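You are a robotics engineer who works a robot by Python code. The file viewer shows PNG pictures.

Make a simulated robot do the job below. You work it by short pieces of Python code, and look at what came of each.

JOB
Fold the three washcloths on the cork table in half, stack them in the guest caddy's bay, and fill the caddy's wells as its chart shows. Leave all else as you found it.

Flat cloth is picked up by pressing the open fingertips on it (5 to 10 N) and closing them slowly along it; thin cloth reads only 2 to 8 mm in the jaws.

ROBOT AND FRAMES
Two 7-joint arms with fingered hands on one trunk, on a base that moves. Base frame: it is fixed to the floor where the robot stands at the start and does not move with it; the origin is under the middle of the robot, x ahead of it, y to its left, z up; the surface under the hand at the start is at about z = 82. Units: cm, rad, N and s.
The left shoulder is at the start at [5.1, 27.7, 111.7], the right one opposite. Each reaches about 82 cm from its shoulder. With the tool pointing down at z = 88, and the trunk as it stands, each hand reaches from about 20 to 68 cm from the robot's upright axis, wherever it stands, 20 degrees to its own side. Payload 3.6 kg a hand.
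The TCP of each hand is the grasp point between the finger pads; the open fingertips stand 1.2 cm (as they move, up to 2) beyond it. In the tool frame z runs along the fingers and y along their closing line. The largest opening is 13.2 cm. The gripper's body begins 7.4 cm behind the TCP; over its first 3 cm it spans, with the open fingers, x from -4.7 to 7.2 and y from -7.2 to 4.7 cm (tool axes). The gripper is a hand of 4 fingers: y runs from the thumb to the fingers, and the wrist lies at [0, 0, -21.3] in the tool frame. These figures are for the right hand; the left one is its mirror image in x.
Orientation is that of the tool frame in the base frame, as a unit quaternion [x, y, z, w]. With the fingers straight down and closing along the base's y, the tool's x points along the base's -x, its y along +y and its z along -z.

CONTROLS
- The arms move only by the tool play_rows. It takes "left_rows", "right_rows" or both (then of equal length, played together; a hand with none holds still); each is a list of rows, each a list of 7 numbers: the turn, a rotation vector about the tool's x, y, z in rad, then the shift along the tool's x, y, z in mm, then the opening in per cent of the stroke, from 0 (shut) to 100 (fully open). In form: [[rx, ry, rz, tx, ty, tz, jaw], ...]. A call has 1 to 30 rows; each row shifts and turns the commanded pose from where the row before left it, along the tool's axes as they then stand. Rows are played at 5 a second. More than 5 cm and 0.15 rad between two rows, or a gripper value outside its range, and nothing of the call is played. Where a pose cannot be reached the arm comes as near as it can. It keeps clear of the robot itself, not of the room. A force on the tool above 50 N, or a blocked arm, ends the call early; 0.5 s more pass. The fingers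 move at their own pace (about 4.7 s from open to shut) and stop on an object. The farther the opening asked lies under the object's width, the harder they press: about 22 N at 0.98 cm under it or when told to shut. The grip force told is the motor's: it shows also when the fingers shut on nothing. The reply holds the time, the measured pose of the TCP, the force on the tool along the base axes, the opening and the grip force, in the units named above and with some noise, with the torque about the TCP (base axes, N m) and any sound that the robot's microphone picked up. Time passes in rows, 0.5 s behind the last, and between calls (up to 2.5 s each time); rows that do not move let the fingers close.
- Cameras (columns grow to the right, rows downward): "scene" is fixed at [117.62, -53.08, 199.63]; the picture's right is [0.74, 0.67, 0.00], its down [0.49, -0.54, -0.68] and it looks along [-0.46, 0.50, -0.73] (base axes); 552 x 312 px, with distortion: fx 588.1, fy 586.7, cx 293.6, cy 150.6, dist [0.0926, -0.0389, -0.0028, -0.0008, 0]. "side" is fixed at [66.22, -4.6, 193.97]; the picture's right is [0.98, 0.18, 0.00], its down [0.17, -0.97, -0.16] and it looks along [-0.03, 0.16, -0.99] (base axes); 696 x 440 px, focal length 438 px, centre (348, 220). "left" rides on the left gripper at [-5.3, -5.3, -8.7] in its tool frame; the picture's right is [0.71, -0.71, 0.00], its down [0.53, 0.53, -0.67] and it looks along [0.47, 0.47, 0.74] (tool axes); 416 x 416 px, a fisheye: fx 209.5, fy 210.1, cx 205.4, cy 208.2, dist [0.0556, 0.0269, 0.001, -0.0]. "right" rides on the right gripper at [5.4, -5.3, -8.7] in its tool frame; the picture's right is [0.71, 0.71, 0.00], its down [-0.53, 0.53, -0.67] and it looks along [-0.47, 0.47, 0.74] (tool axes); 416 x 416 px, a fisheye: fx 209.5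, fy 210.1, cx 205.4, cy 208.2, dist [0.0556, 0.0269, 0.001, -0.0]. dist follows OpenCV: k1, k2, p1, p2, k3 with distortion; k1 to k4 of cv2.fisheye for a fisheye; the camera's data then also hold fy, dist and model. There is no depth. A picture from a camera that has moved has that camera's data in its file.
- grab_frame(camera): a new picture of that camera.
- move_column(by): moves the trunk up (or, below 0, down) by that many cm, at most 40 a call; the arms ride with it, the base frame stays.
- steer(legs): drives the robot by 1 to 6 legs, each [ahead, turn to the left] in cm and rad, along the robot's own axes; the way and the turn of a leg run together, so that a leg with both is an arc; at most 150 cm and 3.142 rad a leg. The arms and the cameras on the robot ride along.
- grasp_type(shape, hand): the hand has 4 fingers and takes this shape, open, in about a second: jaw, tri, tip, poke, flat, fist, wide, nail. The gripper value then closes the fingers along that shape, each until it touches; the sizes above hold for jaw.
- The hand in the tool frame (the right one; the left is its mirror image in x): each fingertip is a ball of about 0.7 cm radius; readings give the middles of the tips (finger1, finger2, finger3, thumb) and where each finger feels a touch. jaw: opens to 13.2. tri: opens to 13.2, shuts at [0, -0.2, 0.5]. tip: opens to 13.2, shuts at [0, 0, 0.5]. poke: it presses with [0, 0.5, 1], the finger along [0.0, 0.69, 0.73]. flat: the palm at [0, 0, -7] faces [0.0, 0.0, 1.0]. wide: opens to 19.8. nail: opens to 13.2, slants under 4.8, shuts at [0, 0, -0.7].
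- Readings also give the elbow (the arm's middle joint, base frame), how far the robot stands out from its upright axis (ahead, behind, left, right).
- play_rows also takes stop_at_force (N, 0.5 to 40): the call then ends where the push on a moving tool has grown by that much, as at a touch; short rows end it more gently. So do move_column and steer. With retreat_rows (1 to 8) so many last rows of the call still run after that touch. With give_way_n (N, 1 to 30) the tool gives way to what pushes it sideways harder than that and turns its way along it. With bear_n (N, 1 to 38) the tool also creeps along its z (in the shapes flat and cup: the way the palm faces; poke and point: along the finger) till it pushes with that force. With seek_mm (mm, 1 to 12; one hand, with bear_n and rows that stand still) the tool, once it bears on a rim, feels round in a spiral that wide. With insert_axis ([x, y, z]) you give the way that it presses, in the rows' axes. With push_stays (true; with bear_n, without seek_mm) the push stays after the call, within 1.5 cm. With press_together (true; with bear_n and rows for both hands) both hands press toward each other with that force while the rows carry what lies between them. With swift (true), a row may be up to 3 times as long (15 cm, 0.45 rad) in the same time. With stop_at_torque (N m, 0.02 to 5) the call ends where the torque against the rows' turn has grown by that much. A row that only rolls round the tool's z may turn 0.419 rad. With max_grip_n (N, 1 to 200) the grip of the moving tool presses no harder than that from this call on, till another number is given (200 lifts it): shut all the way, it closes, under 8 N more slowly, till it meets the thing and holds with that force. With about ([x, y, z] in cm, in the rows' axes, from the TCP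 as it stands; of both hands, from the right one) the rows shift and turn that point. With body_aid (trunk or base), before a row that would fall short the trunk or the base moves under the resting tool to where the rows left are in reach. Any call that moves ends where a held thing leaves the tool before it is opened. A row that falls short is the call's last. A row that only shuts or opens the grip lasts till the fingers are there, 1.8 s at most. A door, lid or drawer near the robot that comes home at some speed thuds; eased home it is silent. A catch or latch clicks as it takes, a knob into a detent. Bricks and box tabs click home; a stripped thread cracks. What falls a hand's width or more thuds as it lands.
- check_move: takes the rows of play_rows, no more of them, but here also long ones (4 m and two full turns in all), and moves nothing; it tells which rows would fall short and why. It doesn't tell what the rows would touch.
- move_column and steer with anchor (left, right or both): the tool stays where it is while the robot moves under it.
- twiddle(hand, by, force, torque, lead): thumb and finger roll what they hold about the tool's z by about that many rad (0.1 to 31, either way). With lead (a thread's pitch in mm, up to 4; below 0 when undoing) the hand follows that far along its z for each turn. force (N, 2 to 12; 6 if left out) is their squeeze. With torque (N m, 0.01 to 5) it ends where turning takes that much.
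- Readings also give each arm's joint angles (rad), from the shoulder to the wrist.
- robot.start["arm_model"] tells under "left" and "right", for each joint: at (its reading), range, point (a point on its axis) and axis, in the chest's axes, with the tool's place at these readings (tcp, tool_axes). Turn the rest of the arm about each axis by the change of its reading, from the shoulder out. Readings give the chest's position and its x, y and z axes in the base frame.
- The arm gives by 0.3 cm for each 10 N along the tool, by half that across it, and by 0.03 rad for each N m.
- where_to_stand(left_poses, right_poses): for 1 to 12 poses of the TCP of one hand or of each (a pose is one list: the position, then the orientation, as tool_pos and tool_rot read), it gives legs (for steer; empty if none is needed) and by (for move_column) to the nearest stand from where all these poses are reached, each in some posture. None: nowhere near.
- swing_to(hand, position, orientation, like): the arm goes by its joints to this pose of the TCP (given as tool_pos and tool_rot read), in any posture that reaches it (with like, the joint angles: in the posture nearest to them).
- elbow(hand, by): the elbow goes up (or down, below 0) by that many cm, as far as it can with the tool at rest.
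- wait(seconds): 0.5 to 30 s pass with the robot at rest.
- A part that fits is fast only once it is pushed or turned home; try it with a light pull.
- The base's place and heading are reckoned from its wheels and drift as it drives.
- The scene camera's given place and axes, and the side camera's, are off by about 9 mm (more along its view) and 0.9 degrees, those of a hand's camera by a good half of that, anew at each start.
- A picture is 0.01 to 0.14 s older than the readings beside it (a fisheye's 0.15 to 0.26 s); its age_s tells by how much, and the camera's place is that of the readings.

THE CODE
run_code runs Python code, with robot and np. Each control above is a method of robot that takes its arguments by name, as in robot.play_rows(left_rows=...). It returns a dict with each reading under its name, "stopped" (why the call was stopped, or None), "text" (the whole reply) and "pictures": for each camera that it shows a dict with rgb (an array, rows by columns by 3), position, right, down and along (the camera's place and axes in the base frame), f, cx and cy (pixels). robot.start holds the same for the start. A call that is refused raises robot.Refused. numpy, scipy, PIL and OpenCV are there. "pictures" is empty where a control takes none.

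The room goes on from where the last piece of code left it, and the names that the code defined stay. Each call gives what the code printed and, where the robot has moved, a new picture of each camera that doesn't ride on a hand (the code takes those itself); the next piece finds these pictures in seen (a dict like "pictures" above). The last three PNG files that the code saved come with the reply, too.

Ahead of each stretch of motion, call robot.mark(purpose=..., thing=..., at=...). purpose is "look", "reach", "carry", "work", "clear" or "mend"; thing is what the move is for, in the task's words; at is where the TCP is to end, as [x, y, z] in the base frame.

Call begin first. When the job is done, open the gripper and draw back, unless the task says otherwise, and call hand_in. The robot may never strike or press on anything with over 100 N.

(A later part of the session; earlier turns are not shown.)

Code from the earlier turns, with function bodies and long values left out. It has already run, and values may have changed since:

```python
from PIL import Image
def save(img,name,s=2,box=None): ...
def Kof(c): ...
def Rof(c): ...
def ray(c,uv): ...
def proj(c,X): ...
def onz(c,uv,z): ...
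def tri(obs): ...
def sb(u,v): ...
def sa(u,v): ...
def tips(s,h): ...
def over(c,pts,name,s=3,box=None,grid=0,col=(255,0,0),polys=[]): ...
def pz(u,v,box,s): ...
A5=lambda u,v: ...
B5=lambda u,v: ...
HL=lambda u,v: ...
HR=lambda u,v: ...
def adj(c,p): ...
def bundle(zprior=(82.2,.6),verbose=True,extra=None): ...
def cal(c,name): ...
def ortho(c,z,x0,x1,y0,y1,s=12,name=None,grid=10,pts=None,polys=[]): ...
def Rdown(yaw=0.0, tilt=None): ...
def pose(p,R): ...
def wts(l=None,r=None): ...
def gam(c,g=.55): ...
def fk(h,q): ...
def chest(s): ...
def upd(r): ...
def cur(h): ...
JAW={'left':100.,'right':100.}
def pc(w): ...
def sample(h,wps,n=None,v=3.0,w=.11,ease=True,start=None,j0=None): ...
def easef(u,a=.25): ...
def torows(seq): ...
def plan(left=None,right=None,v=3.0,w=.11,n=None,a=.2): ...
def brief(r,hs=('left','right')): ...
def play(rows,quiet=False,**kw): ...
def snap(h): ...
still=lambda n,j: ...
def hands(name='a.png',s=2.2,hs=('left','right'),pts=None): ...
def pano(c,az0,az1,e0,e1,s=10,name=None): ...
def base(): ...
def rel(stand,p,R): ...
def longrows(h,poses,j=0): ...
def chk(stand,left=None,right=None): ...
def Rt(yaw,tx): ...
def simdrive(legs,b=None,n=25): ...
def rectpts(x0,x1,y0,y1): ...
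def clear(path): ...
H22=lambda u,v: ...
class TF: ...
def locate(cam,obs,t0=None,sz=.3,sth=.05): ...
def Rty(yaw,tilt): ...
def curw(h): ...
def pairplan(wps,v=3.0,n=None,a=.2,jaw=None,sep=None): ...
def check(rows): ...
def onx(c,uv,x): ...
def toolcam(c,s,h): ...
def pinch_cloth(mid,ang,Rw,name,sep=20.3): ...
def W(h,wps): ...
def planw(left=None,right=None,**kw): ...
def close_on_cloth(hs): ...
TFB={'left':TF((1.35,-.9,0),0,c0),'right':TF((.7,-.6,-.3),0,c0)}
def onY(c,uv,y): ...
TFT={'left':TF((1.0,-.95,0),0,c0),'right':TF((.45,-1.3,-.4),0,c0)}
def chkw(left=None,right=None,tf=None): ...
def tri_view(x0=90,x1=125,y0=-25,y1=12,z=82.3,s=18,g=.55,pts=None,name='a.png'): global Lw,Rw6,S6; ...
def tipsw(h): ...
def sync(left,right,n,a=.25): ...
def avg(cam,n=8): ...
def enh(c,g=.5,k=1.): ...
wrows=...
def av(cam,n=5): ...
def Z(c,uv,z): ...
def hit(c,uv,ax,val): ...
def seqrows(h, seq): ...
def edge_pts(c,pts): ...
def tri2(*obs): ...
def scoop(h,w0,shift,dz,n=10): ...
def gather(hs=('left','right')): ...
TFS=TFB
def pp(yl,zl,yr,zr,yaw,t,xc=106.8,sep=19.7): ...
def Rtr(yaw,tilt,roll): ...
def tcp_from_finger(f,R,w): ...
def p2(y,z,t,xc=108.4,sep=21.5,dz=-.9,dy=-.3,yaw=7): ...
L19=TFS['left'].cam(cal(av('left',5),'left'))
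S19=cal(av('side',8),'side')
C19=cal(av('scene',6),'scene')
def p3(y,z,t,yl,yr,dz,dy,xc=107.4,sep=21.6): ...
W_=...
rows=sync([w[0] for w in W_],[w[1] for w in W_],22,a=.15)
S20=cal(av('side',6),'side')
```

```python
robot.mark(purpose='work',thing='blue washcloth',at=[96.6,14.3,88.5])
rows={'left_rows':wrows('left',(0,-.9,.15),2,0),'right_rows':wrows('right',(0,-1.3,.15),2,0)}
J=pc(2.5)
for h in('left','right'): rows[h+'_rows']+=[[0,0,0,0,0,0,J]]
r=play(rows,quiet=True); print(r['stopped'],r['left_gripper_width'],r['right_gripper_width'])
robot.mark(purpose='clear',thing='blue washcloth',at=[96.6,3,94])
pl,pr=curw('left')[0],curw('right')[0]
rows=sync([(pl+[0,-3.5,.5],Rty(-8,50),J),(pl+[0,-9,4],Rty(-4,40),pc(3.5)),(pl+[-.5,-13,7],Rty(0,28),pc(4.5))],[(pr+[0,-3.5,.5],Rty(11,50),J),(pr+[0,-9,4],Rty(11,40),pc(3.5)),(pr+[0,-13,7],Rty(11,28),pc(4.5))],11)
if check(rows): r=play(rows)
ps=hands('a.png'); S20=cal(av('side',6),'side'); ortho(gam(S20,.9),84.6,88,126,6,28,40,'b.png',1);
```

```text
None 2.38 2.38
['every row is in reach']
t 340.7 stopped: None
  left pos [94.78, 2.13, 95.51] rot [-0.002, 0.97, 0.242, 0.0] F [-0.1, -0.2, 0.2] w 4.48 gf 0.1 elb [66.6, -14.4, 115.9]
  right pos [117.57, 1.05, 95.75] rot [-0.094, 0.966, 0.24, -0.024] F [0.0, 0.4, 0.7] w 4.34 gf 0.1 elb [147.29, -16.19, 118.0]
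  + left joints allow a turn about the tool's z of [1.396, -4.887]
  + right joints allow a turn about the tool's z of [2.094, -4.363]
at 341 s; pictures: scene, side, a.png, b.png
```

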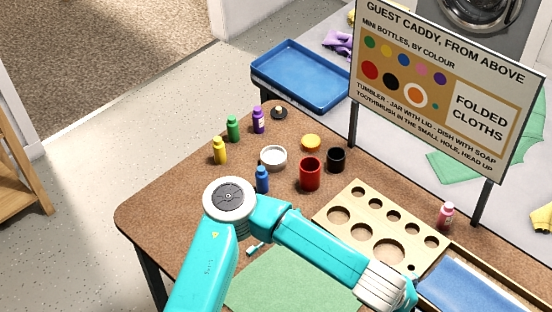

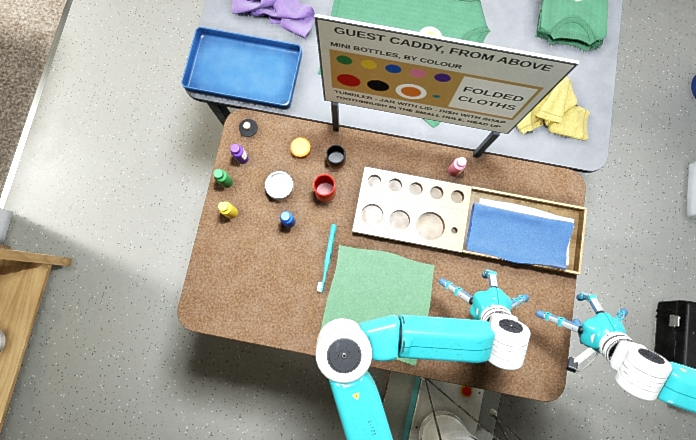

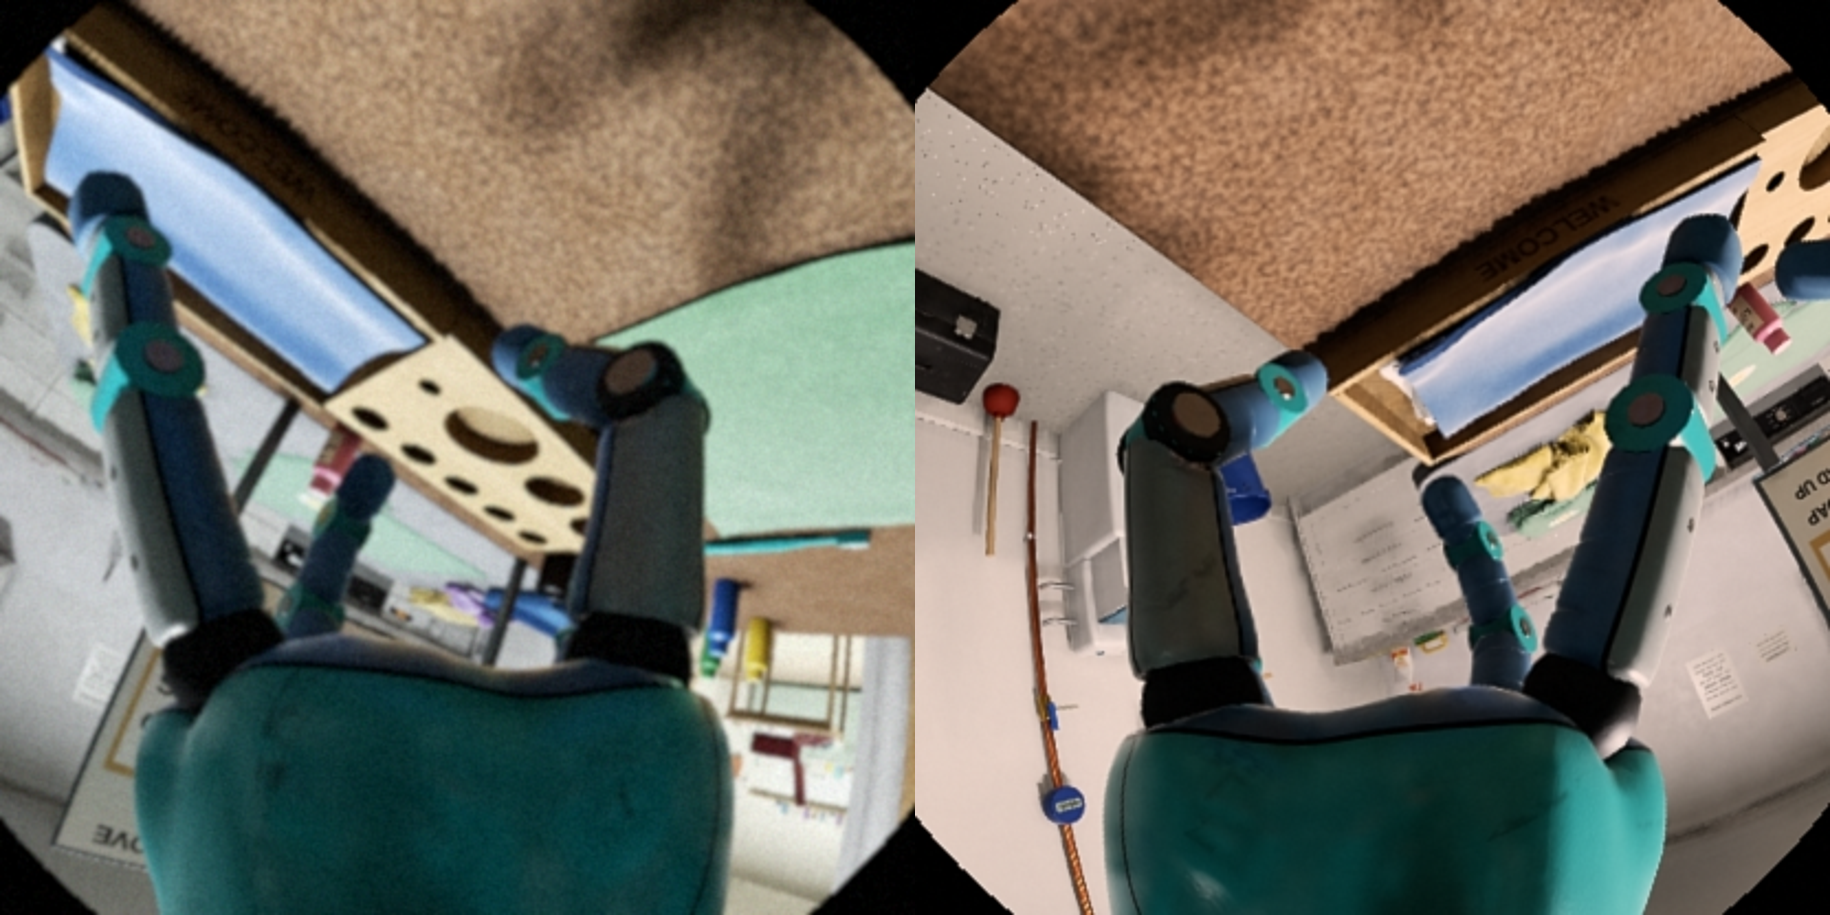

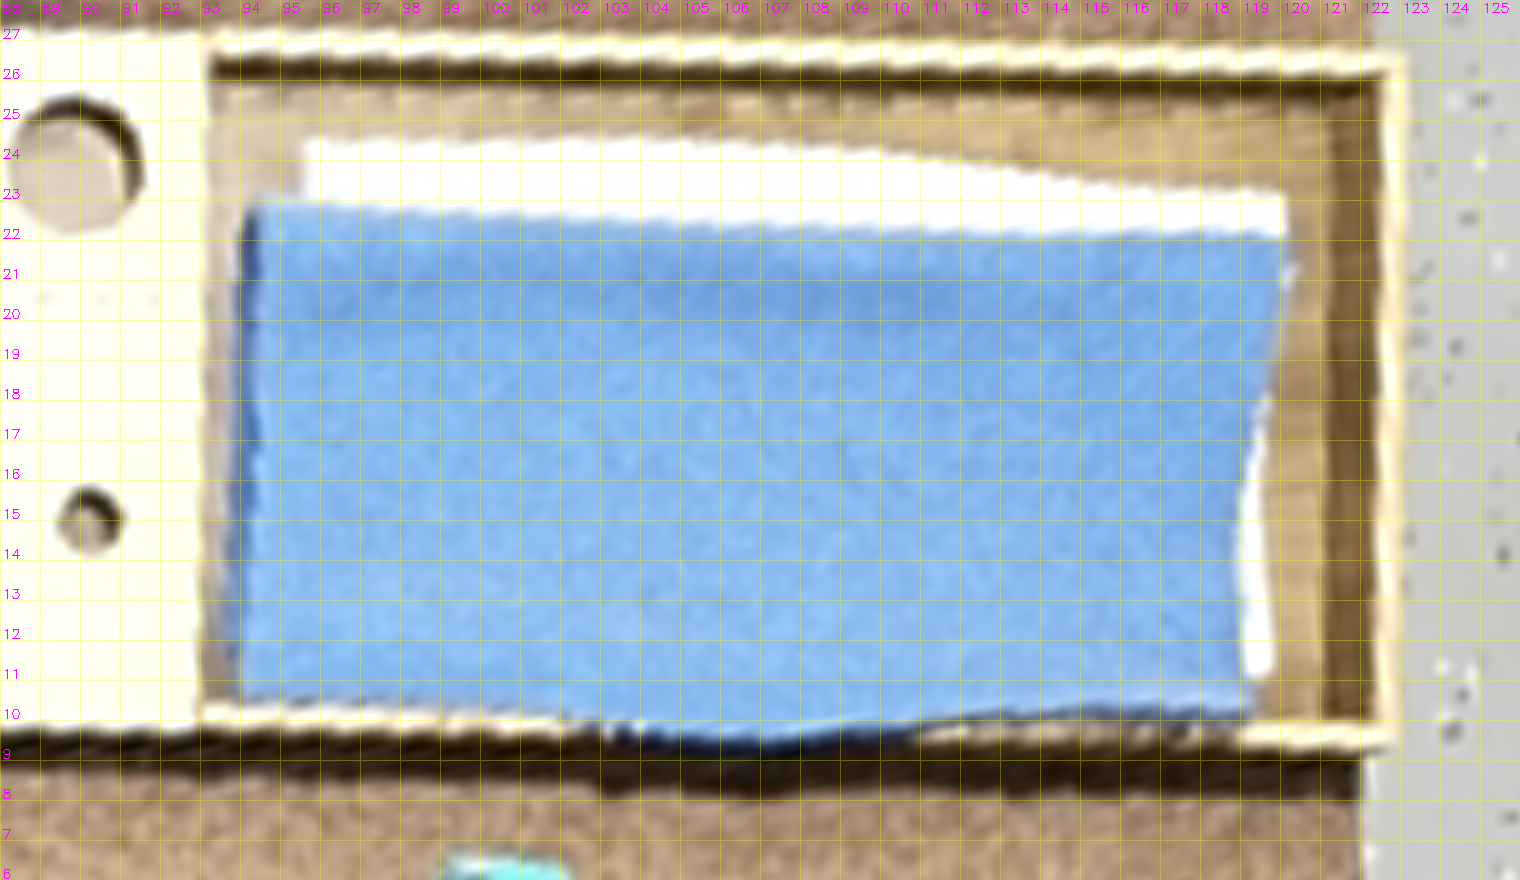

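```python
TFS=TFT
Rg=Rty(-2,0); J=pc(10)
robot.mark(purpose='reach',thing='green washcloth',at=[83,-7.1,83.2])
rows=sync([((88,-4,91),Rty(-1,10),pc(7.5)),((83.2,-7.1,86),Rg,J)],[((123,-3,95),Rty(6,12),pc(5)),((127,-7,93.5),Rty(0,0),pc(5))],12)
if check(rows): r=play(rows)
Lg=TFS['left'].cam(cal(av('left',3),'left')); Sg=cal(av('side',3),'side')
Image.fromarray(np.hstack([ortho(gam(c,.6),82.3,56,100,-25,12,18,None,2,pts=tipsw('left')) for c in(Lg,Sg)])).save('a.png')
```

```text
['every row is in reach']
t 343.7 stopped: None
  left pos [82.16, -6.02, 86.0] rot [0.017, 1.0, 0.001, 0.0] F [0.2, -0.1, 0.3] w 9.76 gf 0.0 elb [58.11, -21.29, 113.21]
  right pos [126.51, -5.72, 93.86] rot [0.0, 1.0, 0.002, 0.001] F [0.4, 0.0, 0.3] w 4.72 gf 0.1 elb [152.52, -18.41, 117.51]
  + left joints allow a turn about the tool's z of [0.873, -5.061]
  + right joints allow a turn about the tool's z of [1.745, -4.189]
at 344 s; pictures: scene, side, a.png
```

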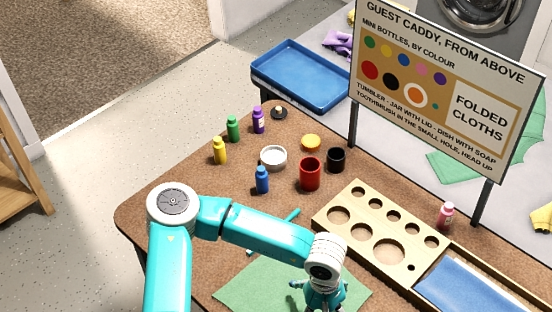

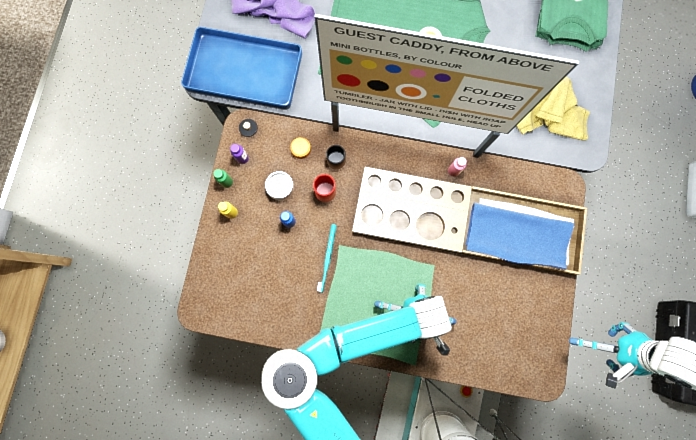

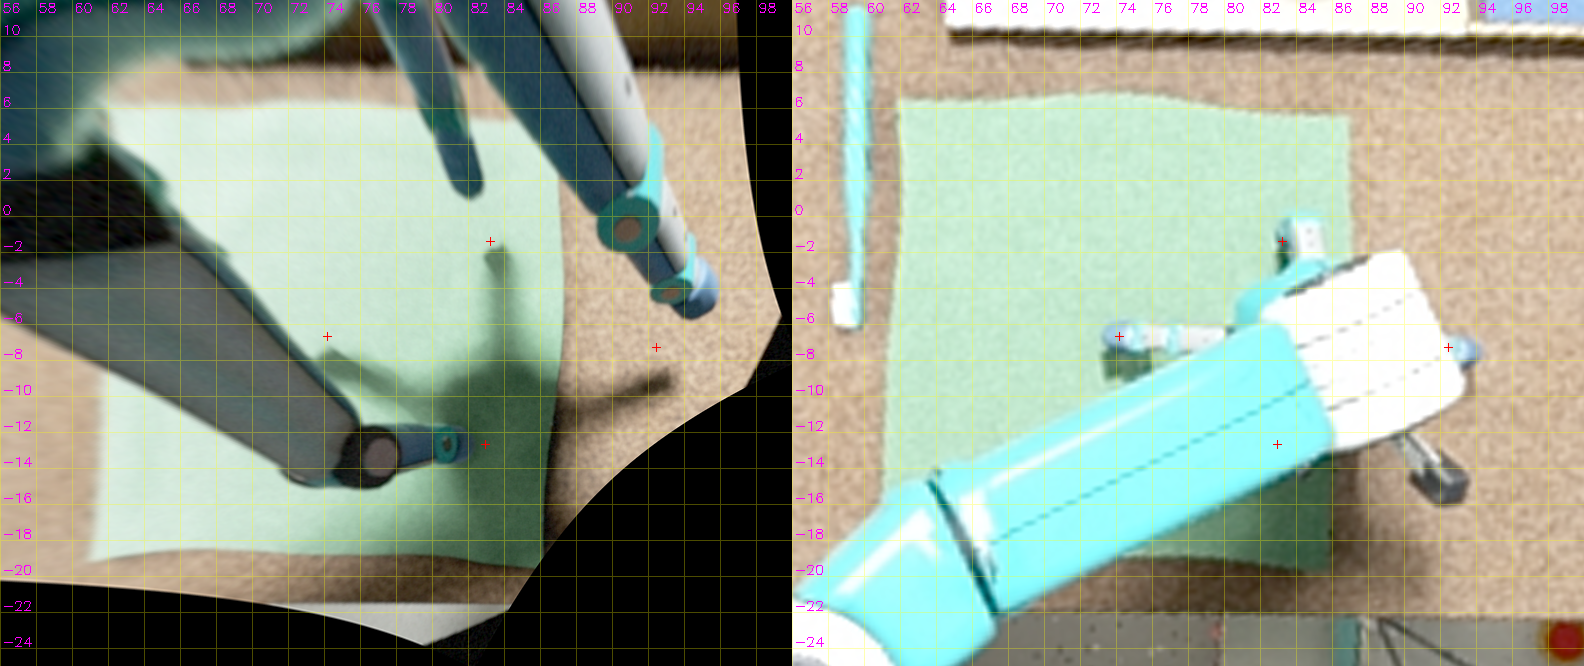

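```python
J=JAW['left']
r=play(planw(left=[((83.1,-7.1,83.12),Rg)],n=5))
robot.mark(purpose='carry',thing='green washcloth',at=[104,-7.1,83.2])
s=np.diff(np.clip(easef(np.linspace(0,1,17),.3),0,1))
rows={'left_rows':still(1,J)+sum([wrows('left',(21*float(a),0,0),1,J) for a in s],[])}
if check(rows): r=play(rows,bear_n=8)
Lg=TFS['left'].cam(cal(av('left',3),'left')); Sg=cal(av('side',3),'side')
Image.fromarray(np.hstack([ortho(gam(c,.6),82.3,66,115,-25,12,18,None,2,pts=tipsw('left')) for c in(Lg,Sg)])).save('a.png')
```

```text
t 345.2 stopped: None
  left pos [82.1, -6.17, 83.33] rot [0.018, 1.0, 0.002, 0.0] F [-0.6, 0.2, 6.5] w 9.76 gf 0.0 elb [58.3, -20.99, 112.31]
  + left joints allow a turn about the tool's z of [0.873, -5.061]
['every row is in reach']
t 349.0 stopped: None
  left pos [102.77, -6.14, 83.21] rot [0.017, 1.0, 0.003, -0.002] F [-7.6, -0.7, 8.9] w 8.99 gf 0.0 elb [74.6, -11.01, 108.38]
  + left joints allow a turn about the tool's z of [1.222, -4.887]
at 349 s; pictures: scene, side, a.png
```

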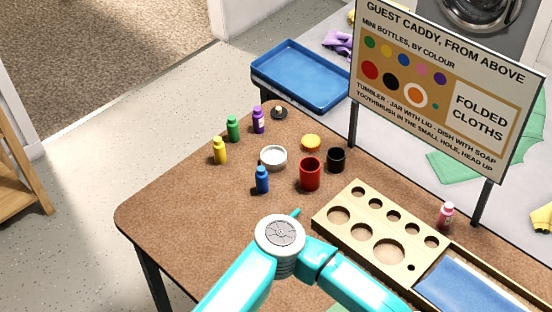

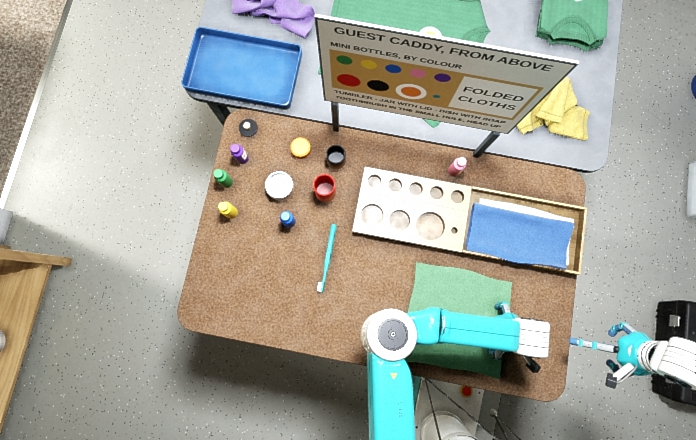

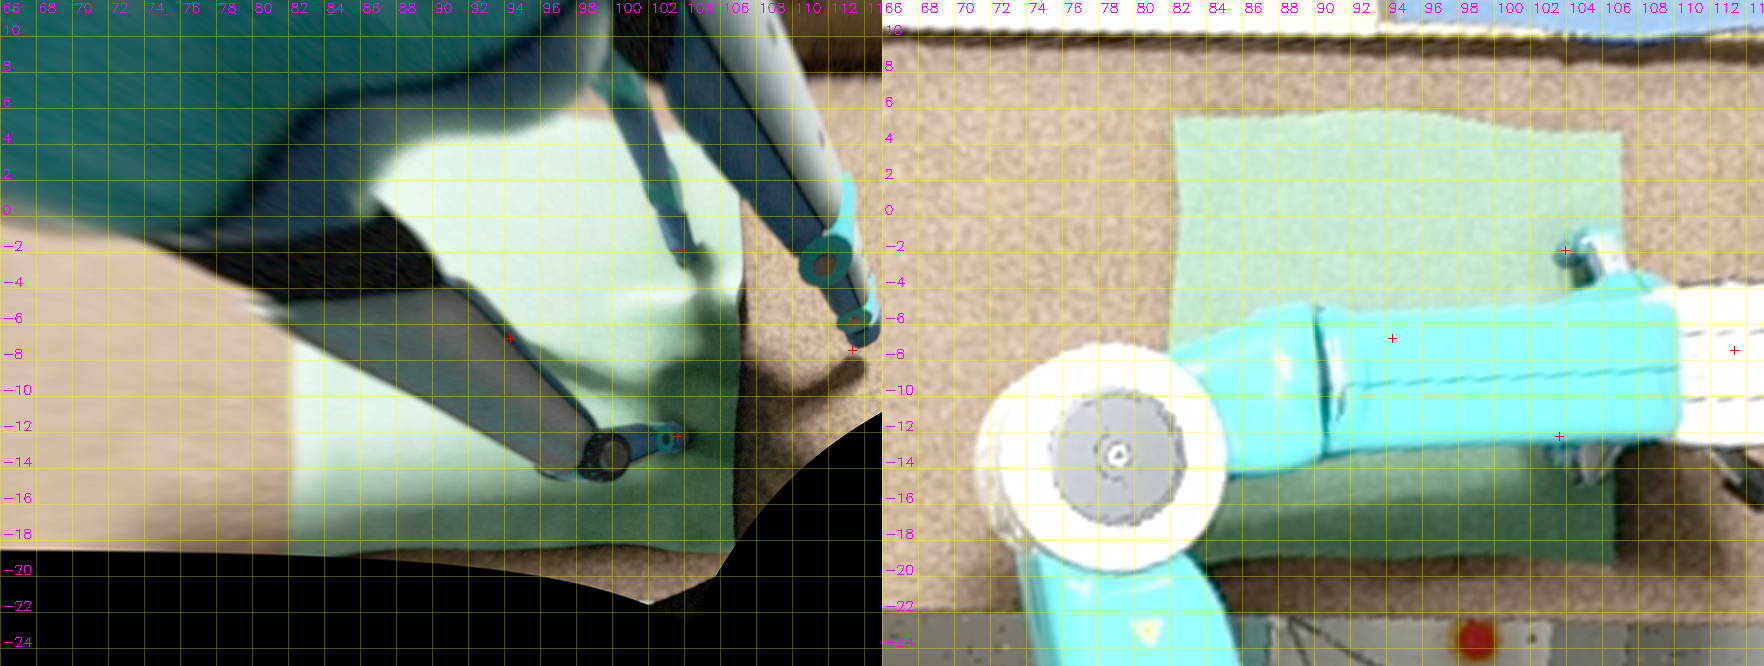

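```python
Rg=Rty(3,0); J=pc(5.2)
robot.mark(purpose='reach',thing='green washcloth',at=[84.4,-6.9,86.5])
rows=sync([((102.5,-7.1,85.8),Rty(-2,0),pc(9.4)),((94,-7,87.3),Rty(1,0),pc(7.3)),((84.3,-6.9,86.8),Rg,J)],[((126,-7,93),Rty(0,0),J),((116,-7,89.5),Rty(2,0),J),((104.9,-7.1,86.8),Rg,J)],12)
if check(rows): r=play(rows)
tri_view(78,112,-24,10,z=82.3,s=18,name='b.png',g=.8)
print(tipsw('left').round(2),tipsw('right').round(2))
```

```text
['every row is in reach']
t 351.9 stopped: None
  left pos [83.63, -5.93, 86.44] rot [-0.022, 1.0, -0.003, 0.003] F [0.0, -0.1, 0.4] w 5.08 gf 0.0 elb [58.91, -20.29, 112.48]
  right pos [104.54, -5.74, 87.18] rot [-0.028, 1.0, 0.0, 0.001] F [0.1, -0.4, -0.1] w 4.9 gf 0.0 elb [131.81, -14.5, 112.7]
  + left joints allow a turn about the tool's z of [1.047, -4.887]
  + right joints allow a turn about the tool's z of [1.745, -4.189]
[[ 93.91  -6.5   87.19]
 [ 84.5   -3.65  85.88]
 [ 74.95  -7.29  87.39]
 [ 84.71 -10.11  85.97]] [[ 95.78  -7.52  87.45]
 [104.85  -3.8   86.17]
 [114.24  -6.56  87.51]
 [105.12 -10.31  86.23]]
at 352 s; pictures: scene, side, b.png
```

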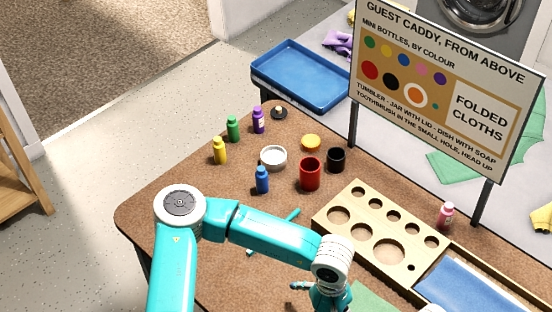

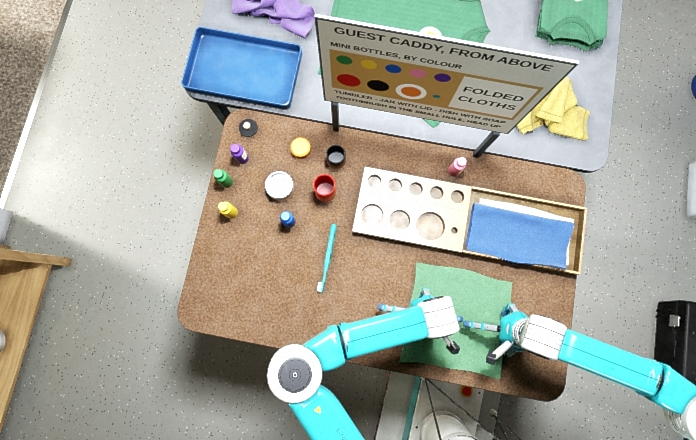

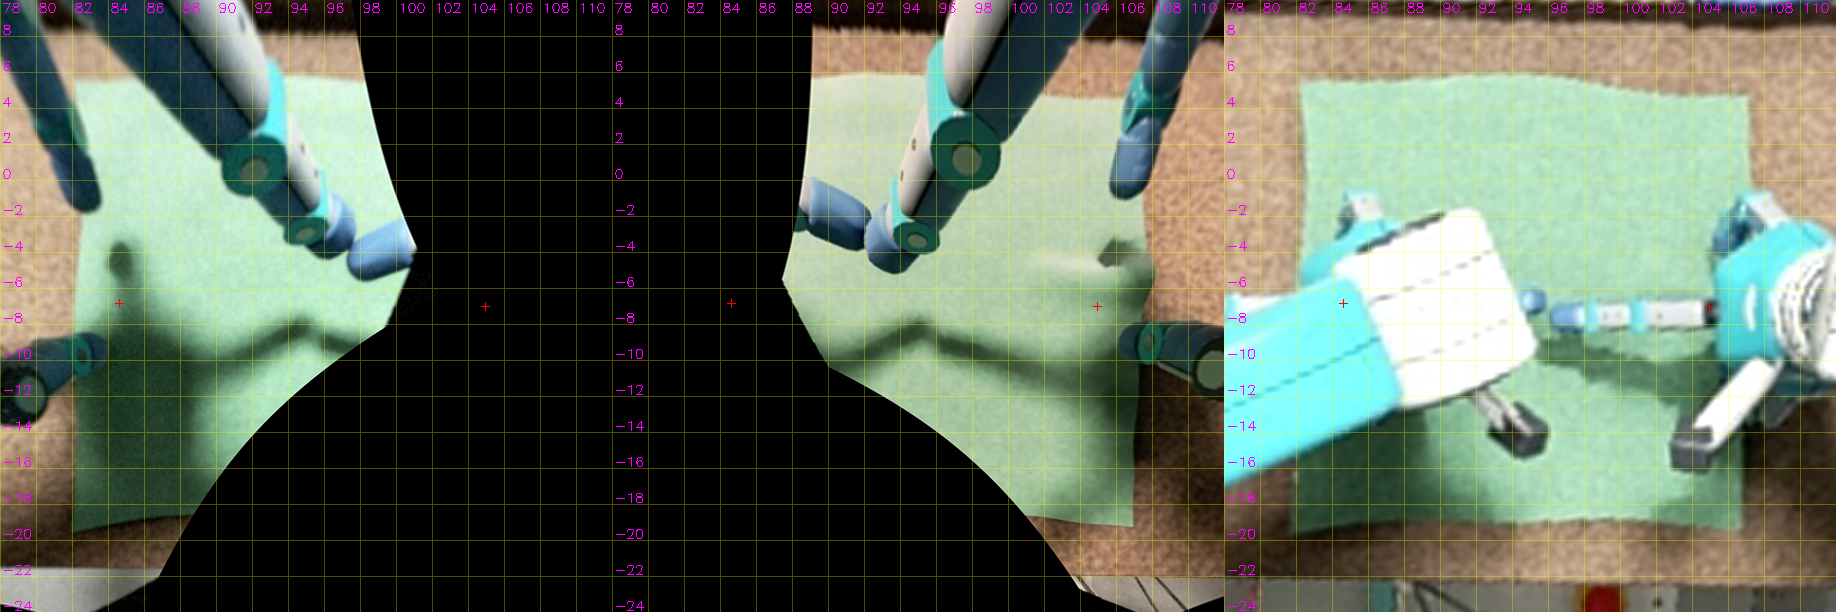

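```python
Rg=Rty(3,.3)
robot.mark(purpose='reach',thing='green washcloth',at=[84.3,-6.6,83.1])
rows=sync([((84.3,-6.6,84.2),Rg),((84.3,-6.6,82.98),Rg)],[((104.85,-6.9,84.25),Rg),((104.85,-6.9,83.05),Rg)],8,a=.35)
r=play(rows); print(tipsw('left').round(2),tipsw('right').round(2))
tri_view(78,112,-24,10,z=82.3,s=18,name='b.png',g=.8,pts=list(tipsw('left')[[1,3]])+list(tipsw('right')[[1,3]]))
```

```text
t 354.0 stopped: None
  left pos [83.33, -5.64, 83.34] rot [-0.029, 1.0, 0.003, -0.002] F [0.5, -0.4, 7.5] w 5.21 gf 0.1 elb [59.01, -20.1, 110.89]
  right pos [104.4, -5.63, 83.8] rot [-0.023, 1.0, 0.003, -0.002] F [2.1, 0.0, 7.3] w 5.14 gf 0.1 elb [131.48, -14.59, 110.6]
  + left joints allow a turn about the tool's z of [1.047, -4.887]
  + right joints allow a turn about the tool's z of [1.745, -4.189]
[[93.61 -6.09 84.  ]
 [84.15 -3.35 82.82]
 [74.78 -7.14 84.34]
 [84.45 -9.82 82.83]] [[ 95.64  -7.32  84.13]
 [104.71  -3.81  82.97]
 [114.1   -6.55  84.07]
 [104.99 -10.16  82.88]]
at 354 s; pictures: scene, side, b.png
```

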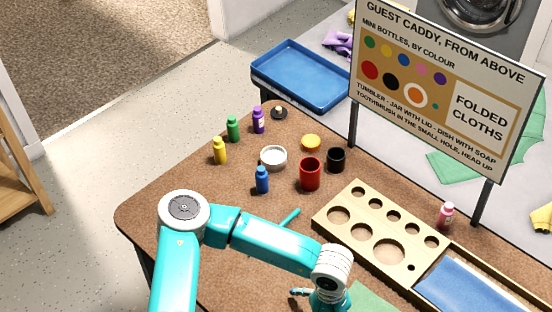

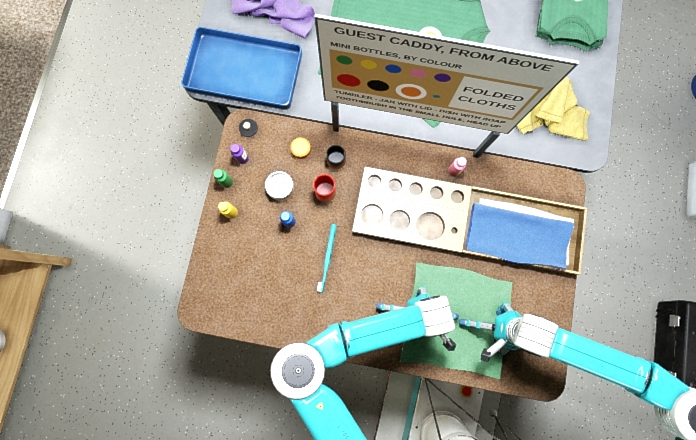

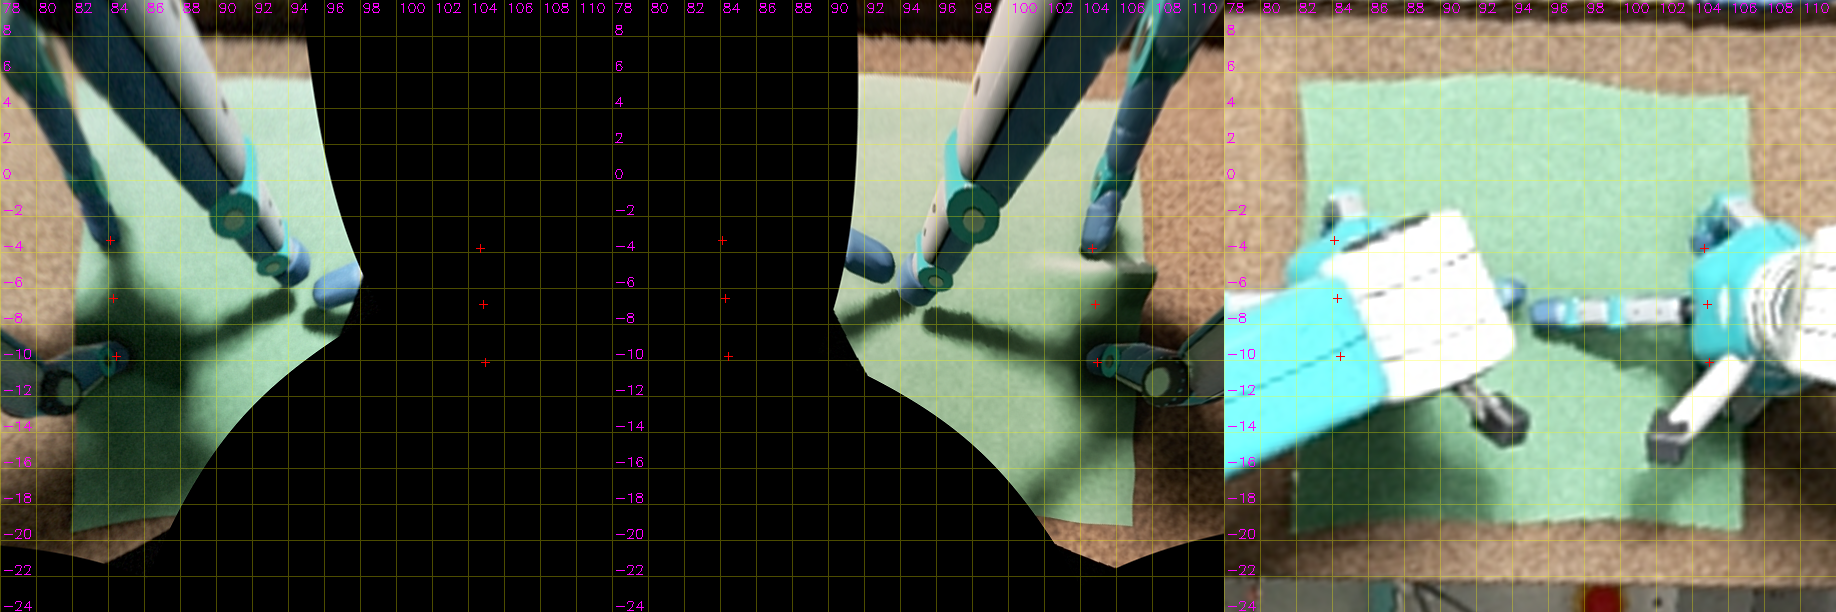

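```python
robot.mark(purpose='work',thing='green washcloth',at=[84.3,-6.6,83.2])
ws=np.linspace(5.2,0,14)[1:]
rr=[[0,0,0,0,0,0,pc(w)] for w in ws]+still(3,0); rr[0]=[0,0,0,0,0,.5,rr[0][6]]
r=play({'left_rows':rr,'right_rows':rr}); print(r['left_fingertips'],r['right_fingertips'])
ps=hands('a.png'); tri_view(78,112,-24,10,z=82.3,s=18,name='b.png',g=.8)
```

```text
t 357.6 stopped: None
  left pos [83.33, -5.66, 83.16] rot [-0.028, 1.0, 0.002, -0.001] F [1.6, -0.3, 4.2] w 1.85 gf 21.8 elb [58.98, -20.21, 110.8]
  right pos [104.29, -5.66, 83.6] rot [-0.023, 1.0, 0.004, -0.004] F [-1.1, -0.6, 5.3] w 1.71 gf 22.1 elb [131.5, -14.6, 110.51]
  + left_mean force [1.07, -1.21, 4.15]
  + right_mean force [-0.49, -1.27, 4.27]
  + left joints allow a turn about the tool's z of [1.047, -4.887]
  + right joints allow a turn about the tool's z of [1.745, -4.189]
[[-7.82, -0.02, 0.32], [0.03, 0.82, 0.11], [7.61, 0.01, 0.34], [-0.06, -0.84, 0.23]] [[7.63, -0.12, 0.36], [0.0, 0.63, 0.11], [-8.18, -0.03, 0.06], [-0.01, -0.95, 0.15]]
at 358 s; pictures: scene, side, a.png, b.png
```

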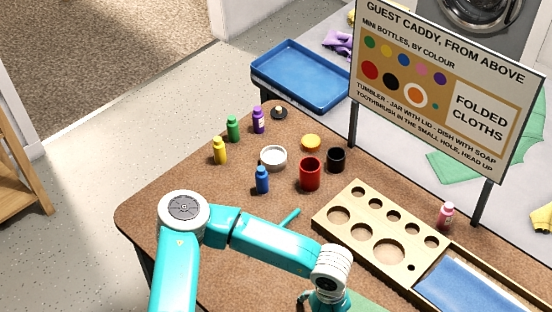

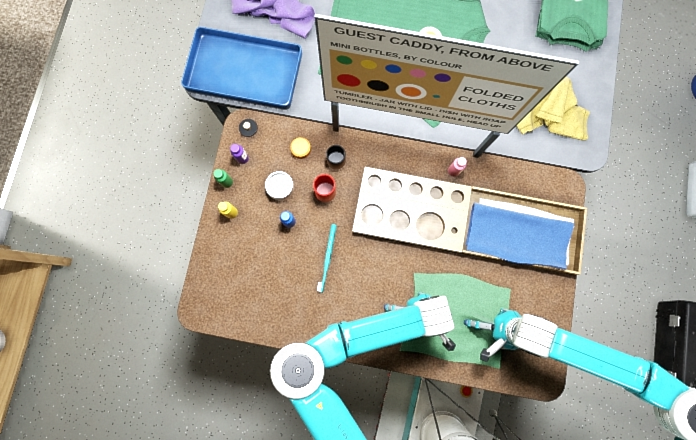

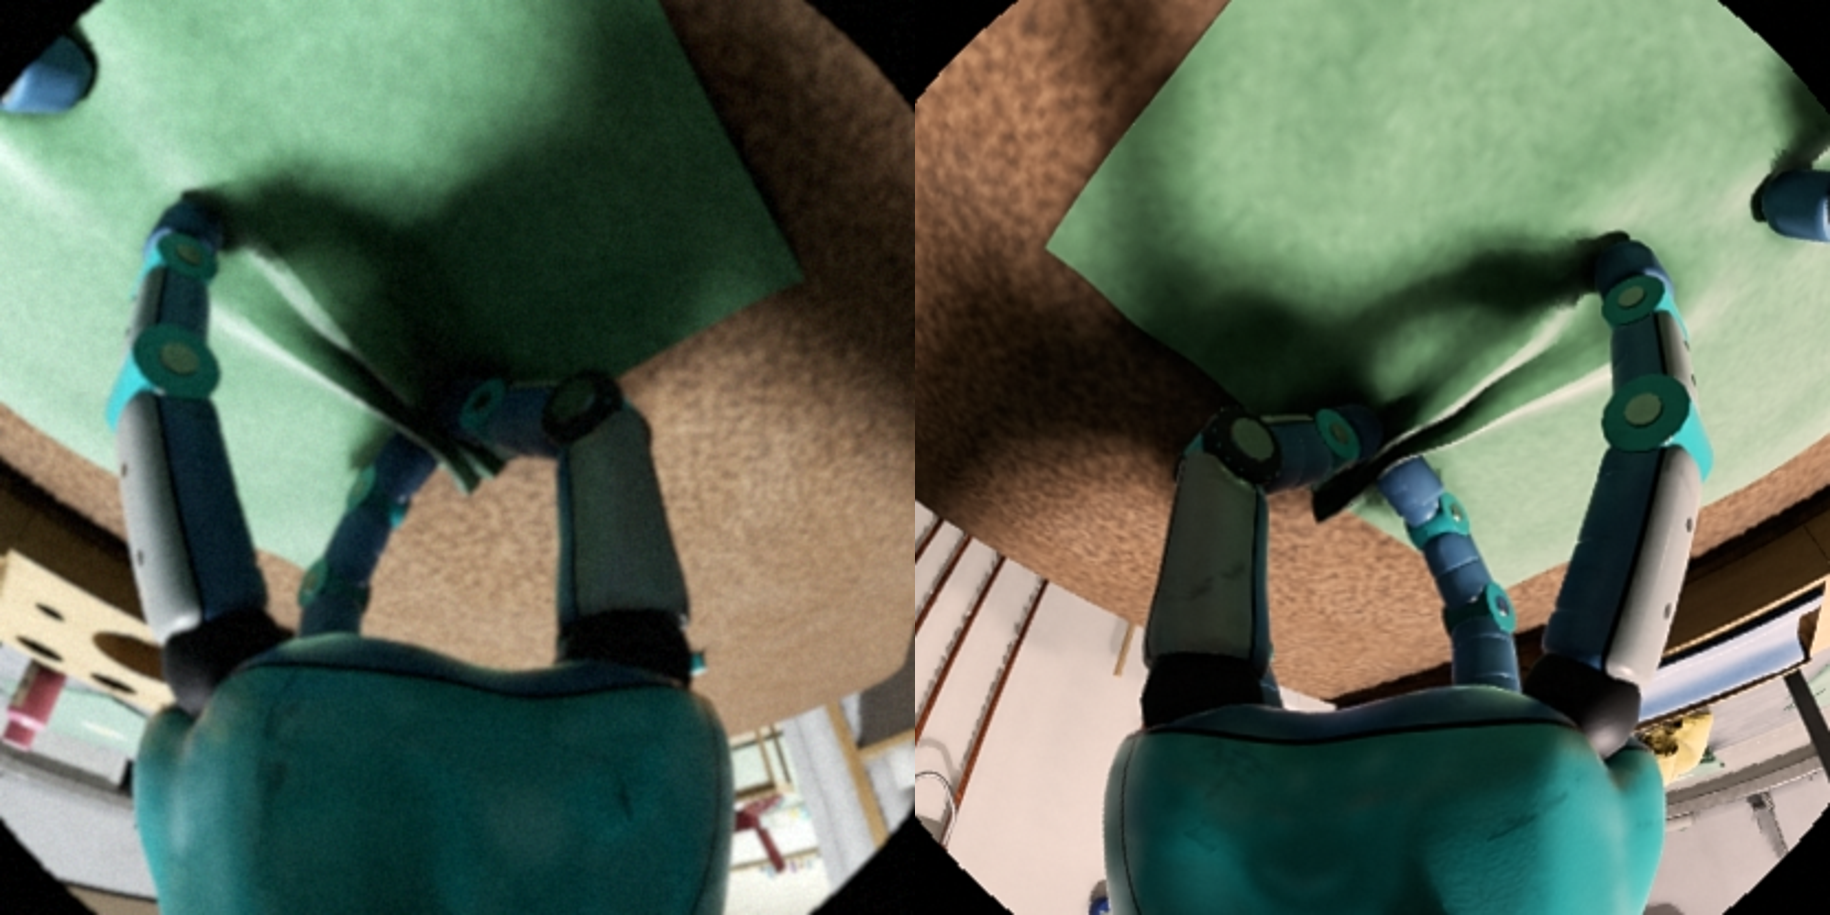

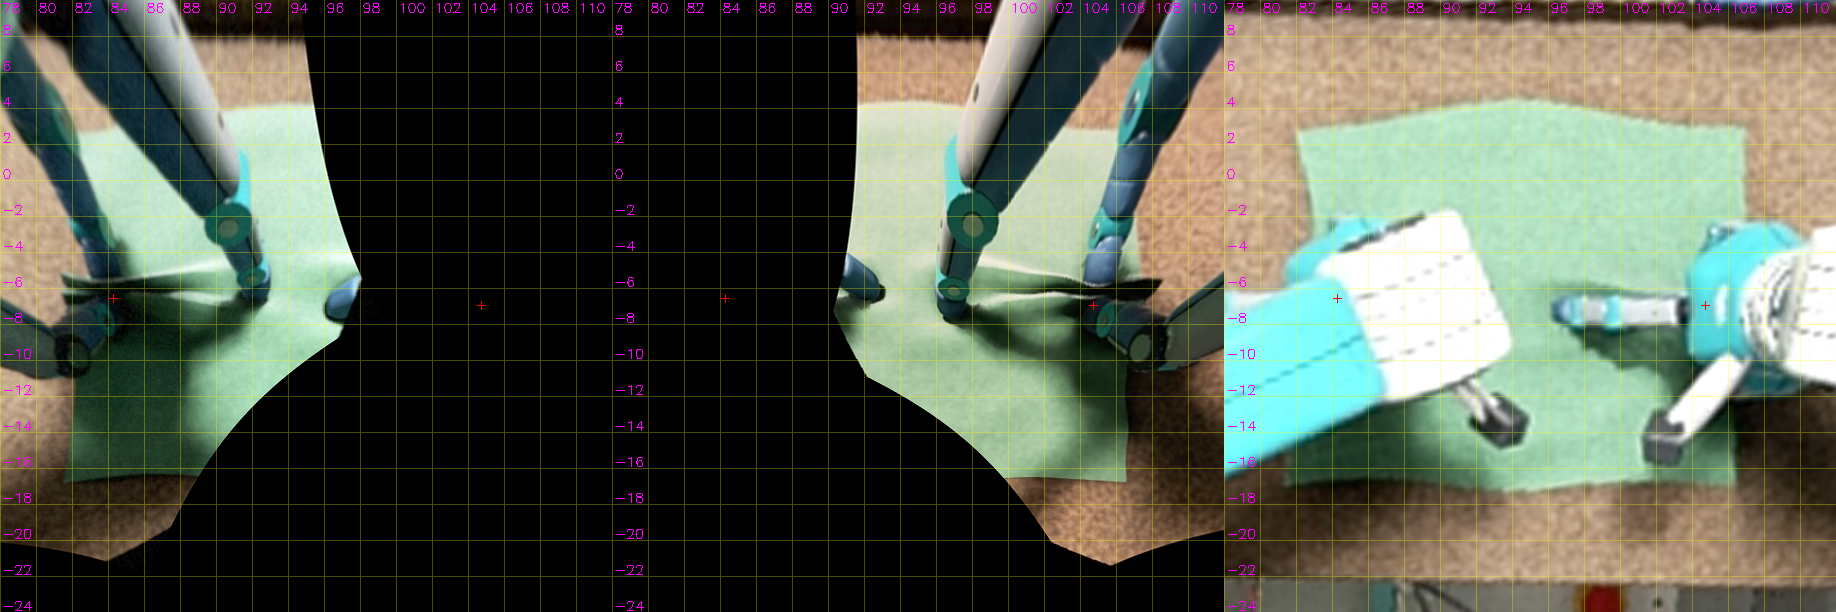

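```python
TFS=TFB
p=(curw('left')[0]+curw('right')[0])/2; print(p,curw('right')[0]-curw('left')[0])
robot.mark(purpose='carry',thing='green washcloth',at=[97,23.8,97.3])
rows=pairplan([((p[0]+.5,p[1],90),-1,Rty(4,0),0),((98.5,-3,96.8),-1.2,Rty(5,3),0),((104.5,9,99),-1.5,Rty(5,16),0),((107.2,19.5,98.8),-1.8,Rty(5,31),0),((107.3,23.8,97.3),-1.8,Rty(5,38),0)],n=27)
if check(rows): r=play(rows)
ps=hands('a.png')
```

```text
[94.84 -6.41 83.23] [20.31  0.3   0.14]
['every row is in reach']
t 363.4 stopped: None
  left pos [95.88, 25.03, 97.03] rot [-0.04, 0.945, 0.325, -0.014] F [0.4, -0.3, 0.0] w 1.47 gf 22.0 elb [78.21, -10.2, 114.0]
  right pos [116.73, 24.14, 97.41] rot [-0.042, 0.945, 0.325, -0.011] F [-0.1, -0.3, 1.4] w 1.4 gf 22.3 elb [131.01, -14.69, 113.99]
  + left joints allow a turn about the tool's z of [0.873, -5.411]
  + right joints allow a turn about the tool's z of [2.443, -3.491]
at 364 s; pictures: scene, side, a.png
```

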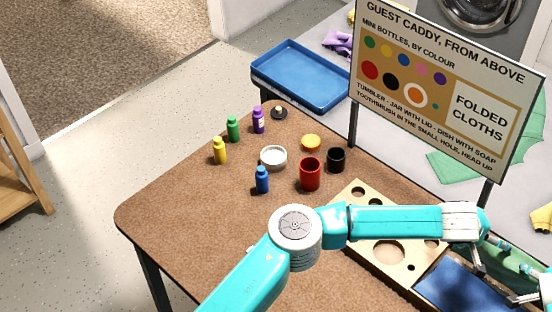

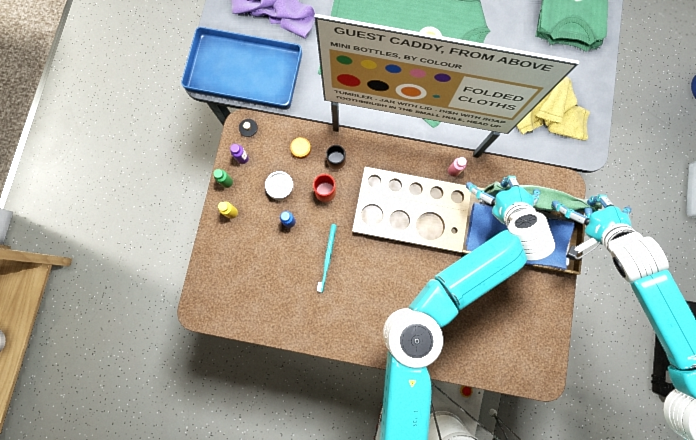

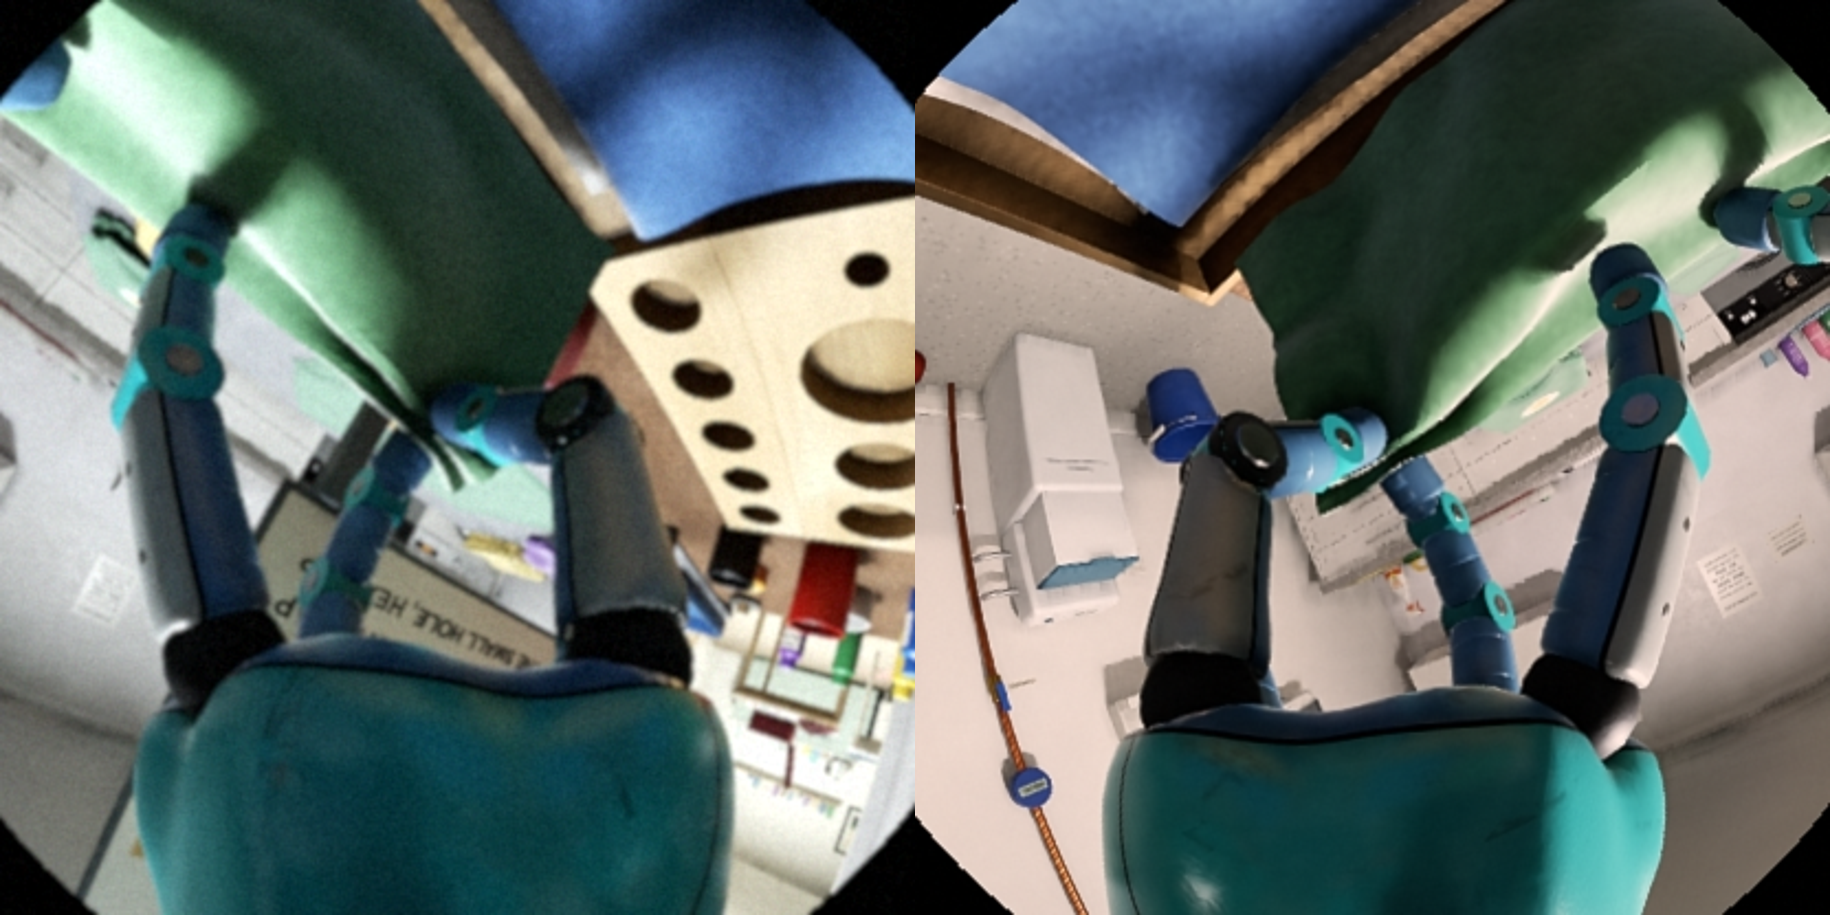

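```python
L21=TFS['left'].cam(cal(av('left',4),'left')); R21=TFS['right'].cam(cal(av('right',4),'right')); S21=cal(av('side',6),'side')
for z in(86,86.5,87,88): print(z,Z(L21,(278,114),z).round(1),Z(L21,(190,0),z).round(1),'|',Z(R21,(147,120),z).round(1),Z(R21,(200,70),z).round(1),Z(R21,(262,3),z).round(1))
ortho(gam(S21,.8),87,88,130,16,32,36,'a.png',1); over(gam(R21,.45),None,'b.png',5,(110,0,330,240),grid=10);
```

```text
86 [94.1 24.1 86. ] [105.6  24.1  86. ] | [119.7  25.3  86. ] [113.2  25.3  86. ] [106.2  23.8  86. ]
86.5 [94.4 23.7 86.5] [105.5  23.8  86.5] | [119.5  24.9  86.5] [113.2  24.8  86.5] [106.4  23.5  86.5]
87 [94.8 23.4 87. ] [105.5  23.4  87. ] | [119.3  24.4  87. ] [113.2  24.4  87. ] [106.6  23.1  87. ]
88 [95.4 22.8 88. ] [105.3  22.8  88. ] | [118.8  23.6  88. ] [113.1  23.5  88. ] [107.   22.3  88. ]
at 364 s; pictures: a.png, b.png
```

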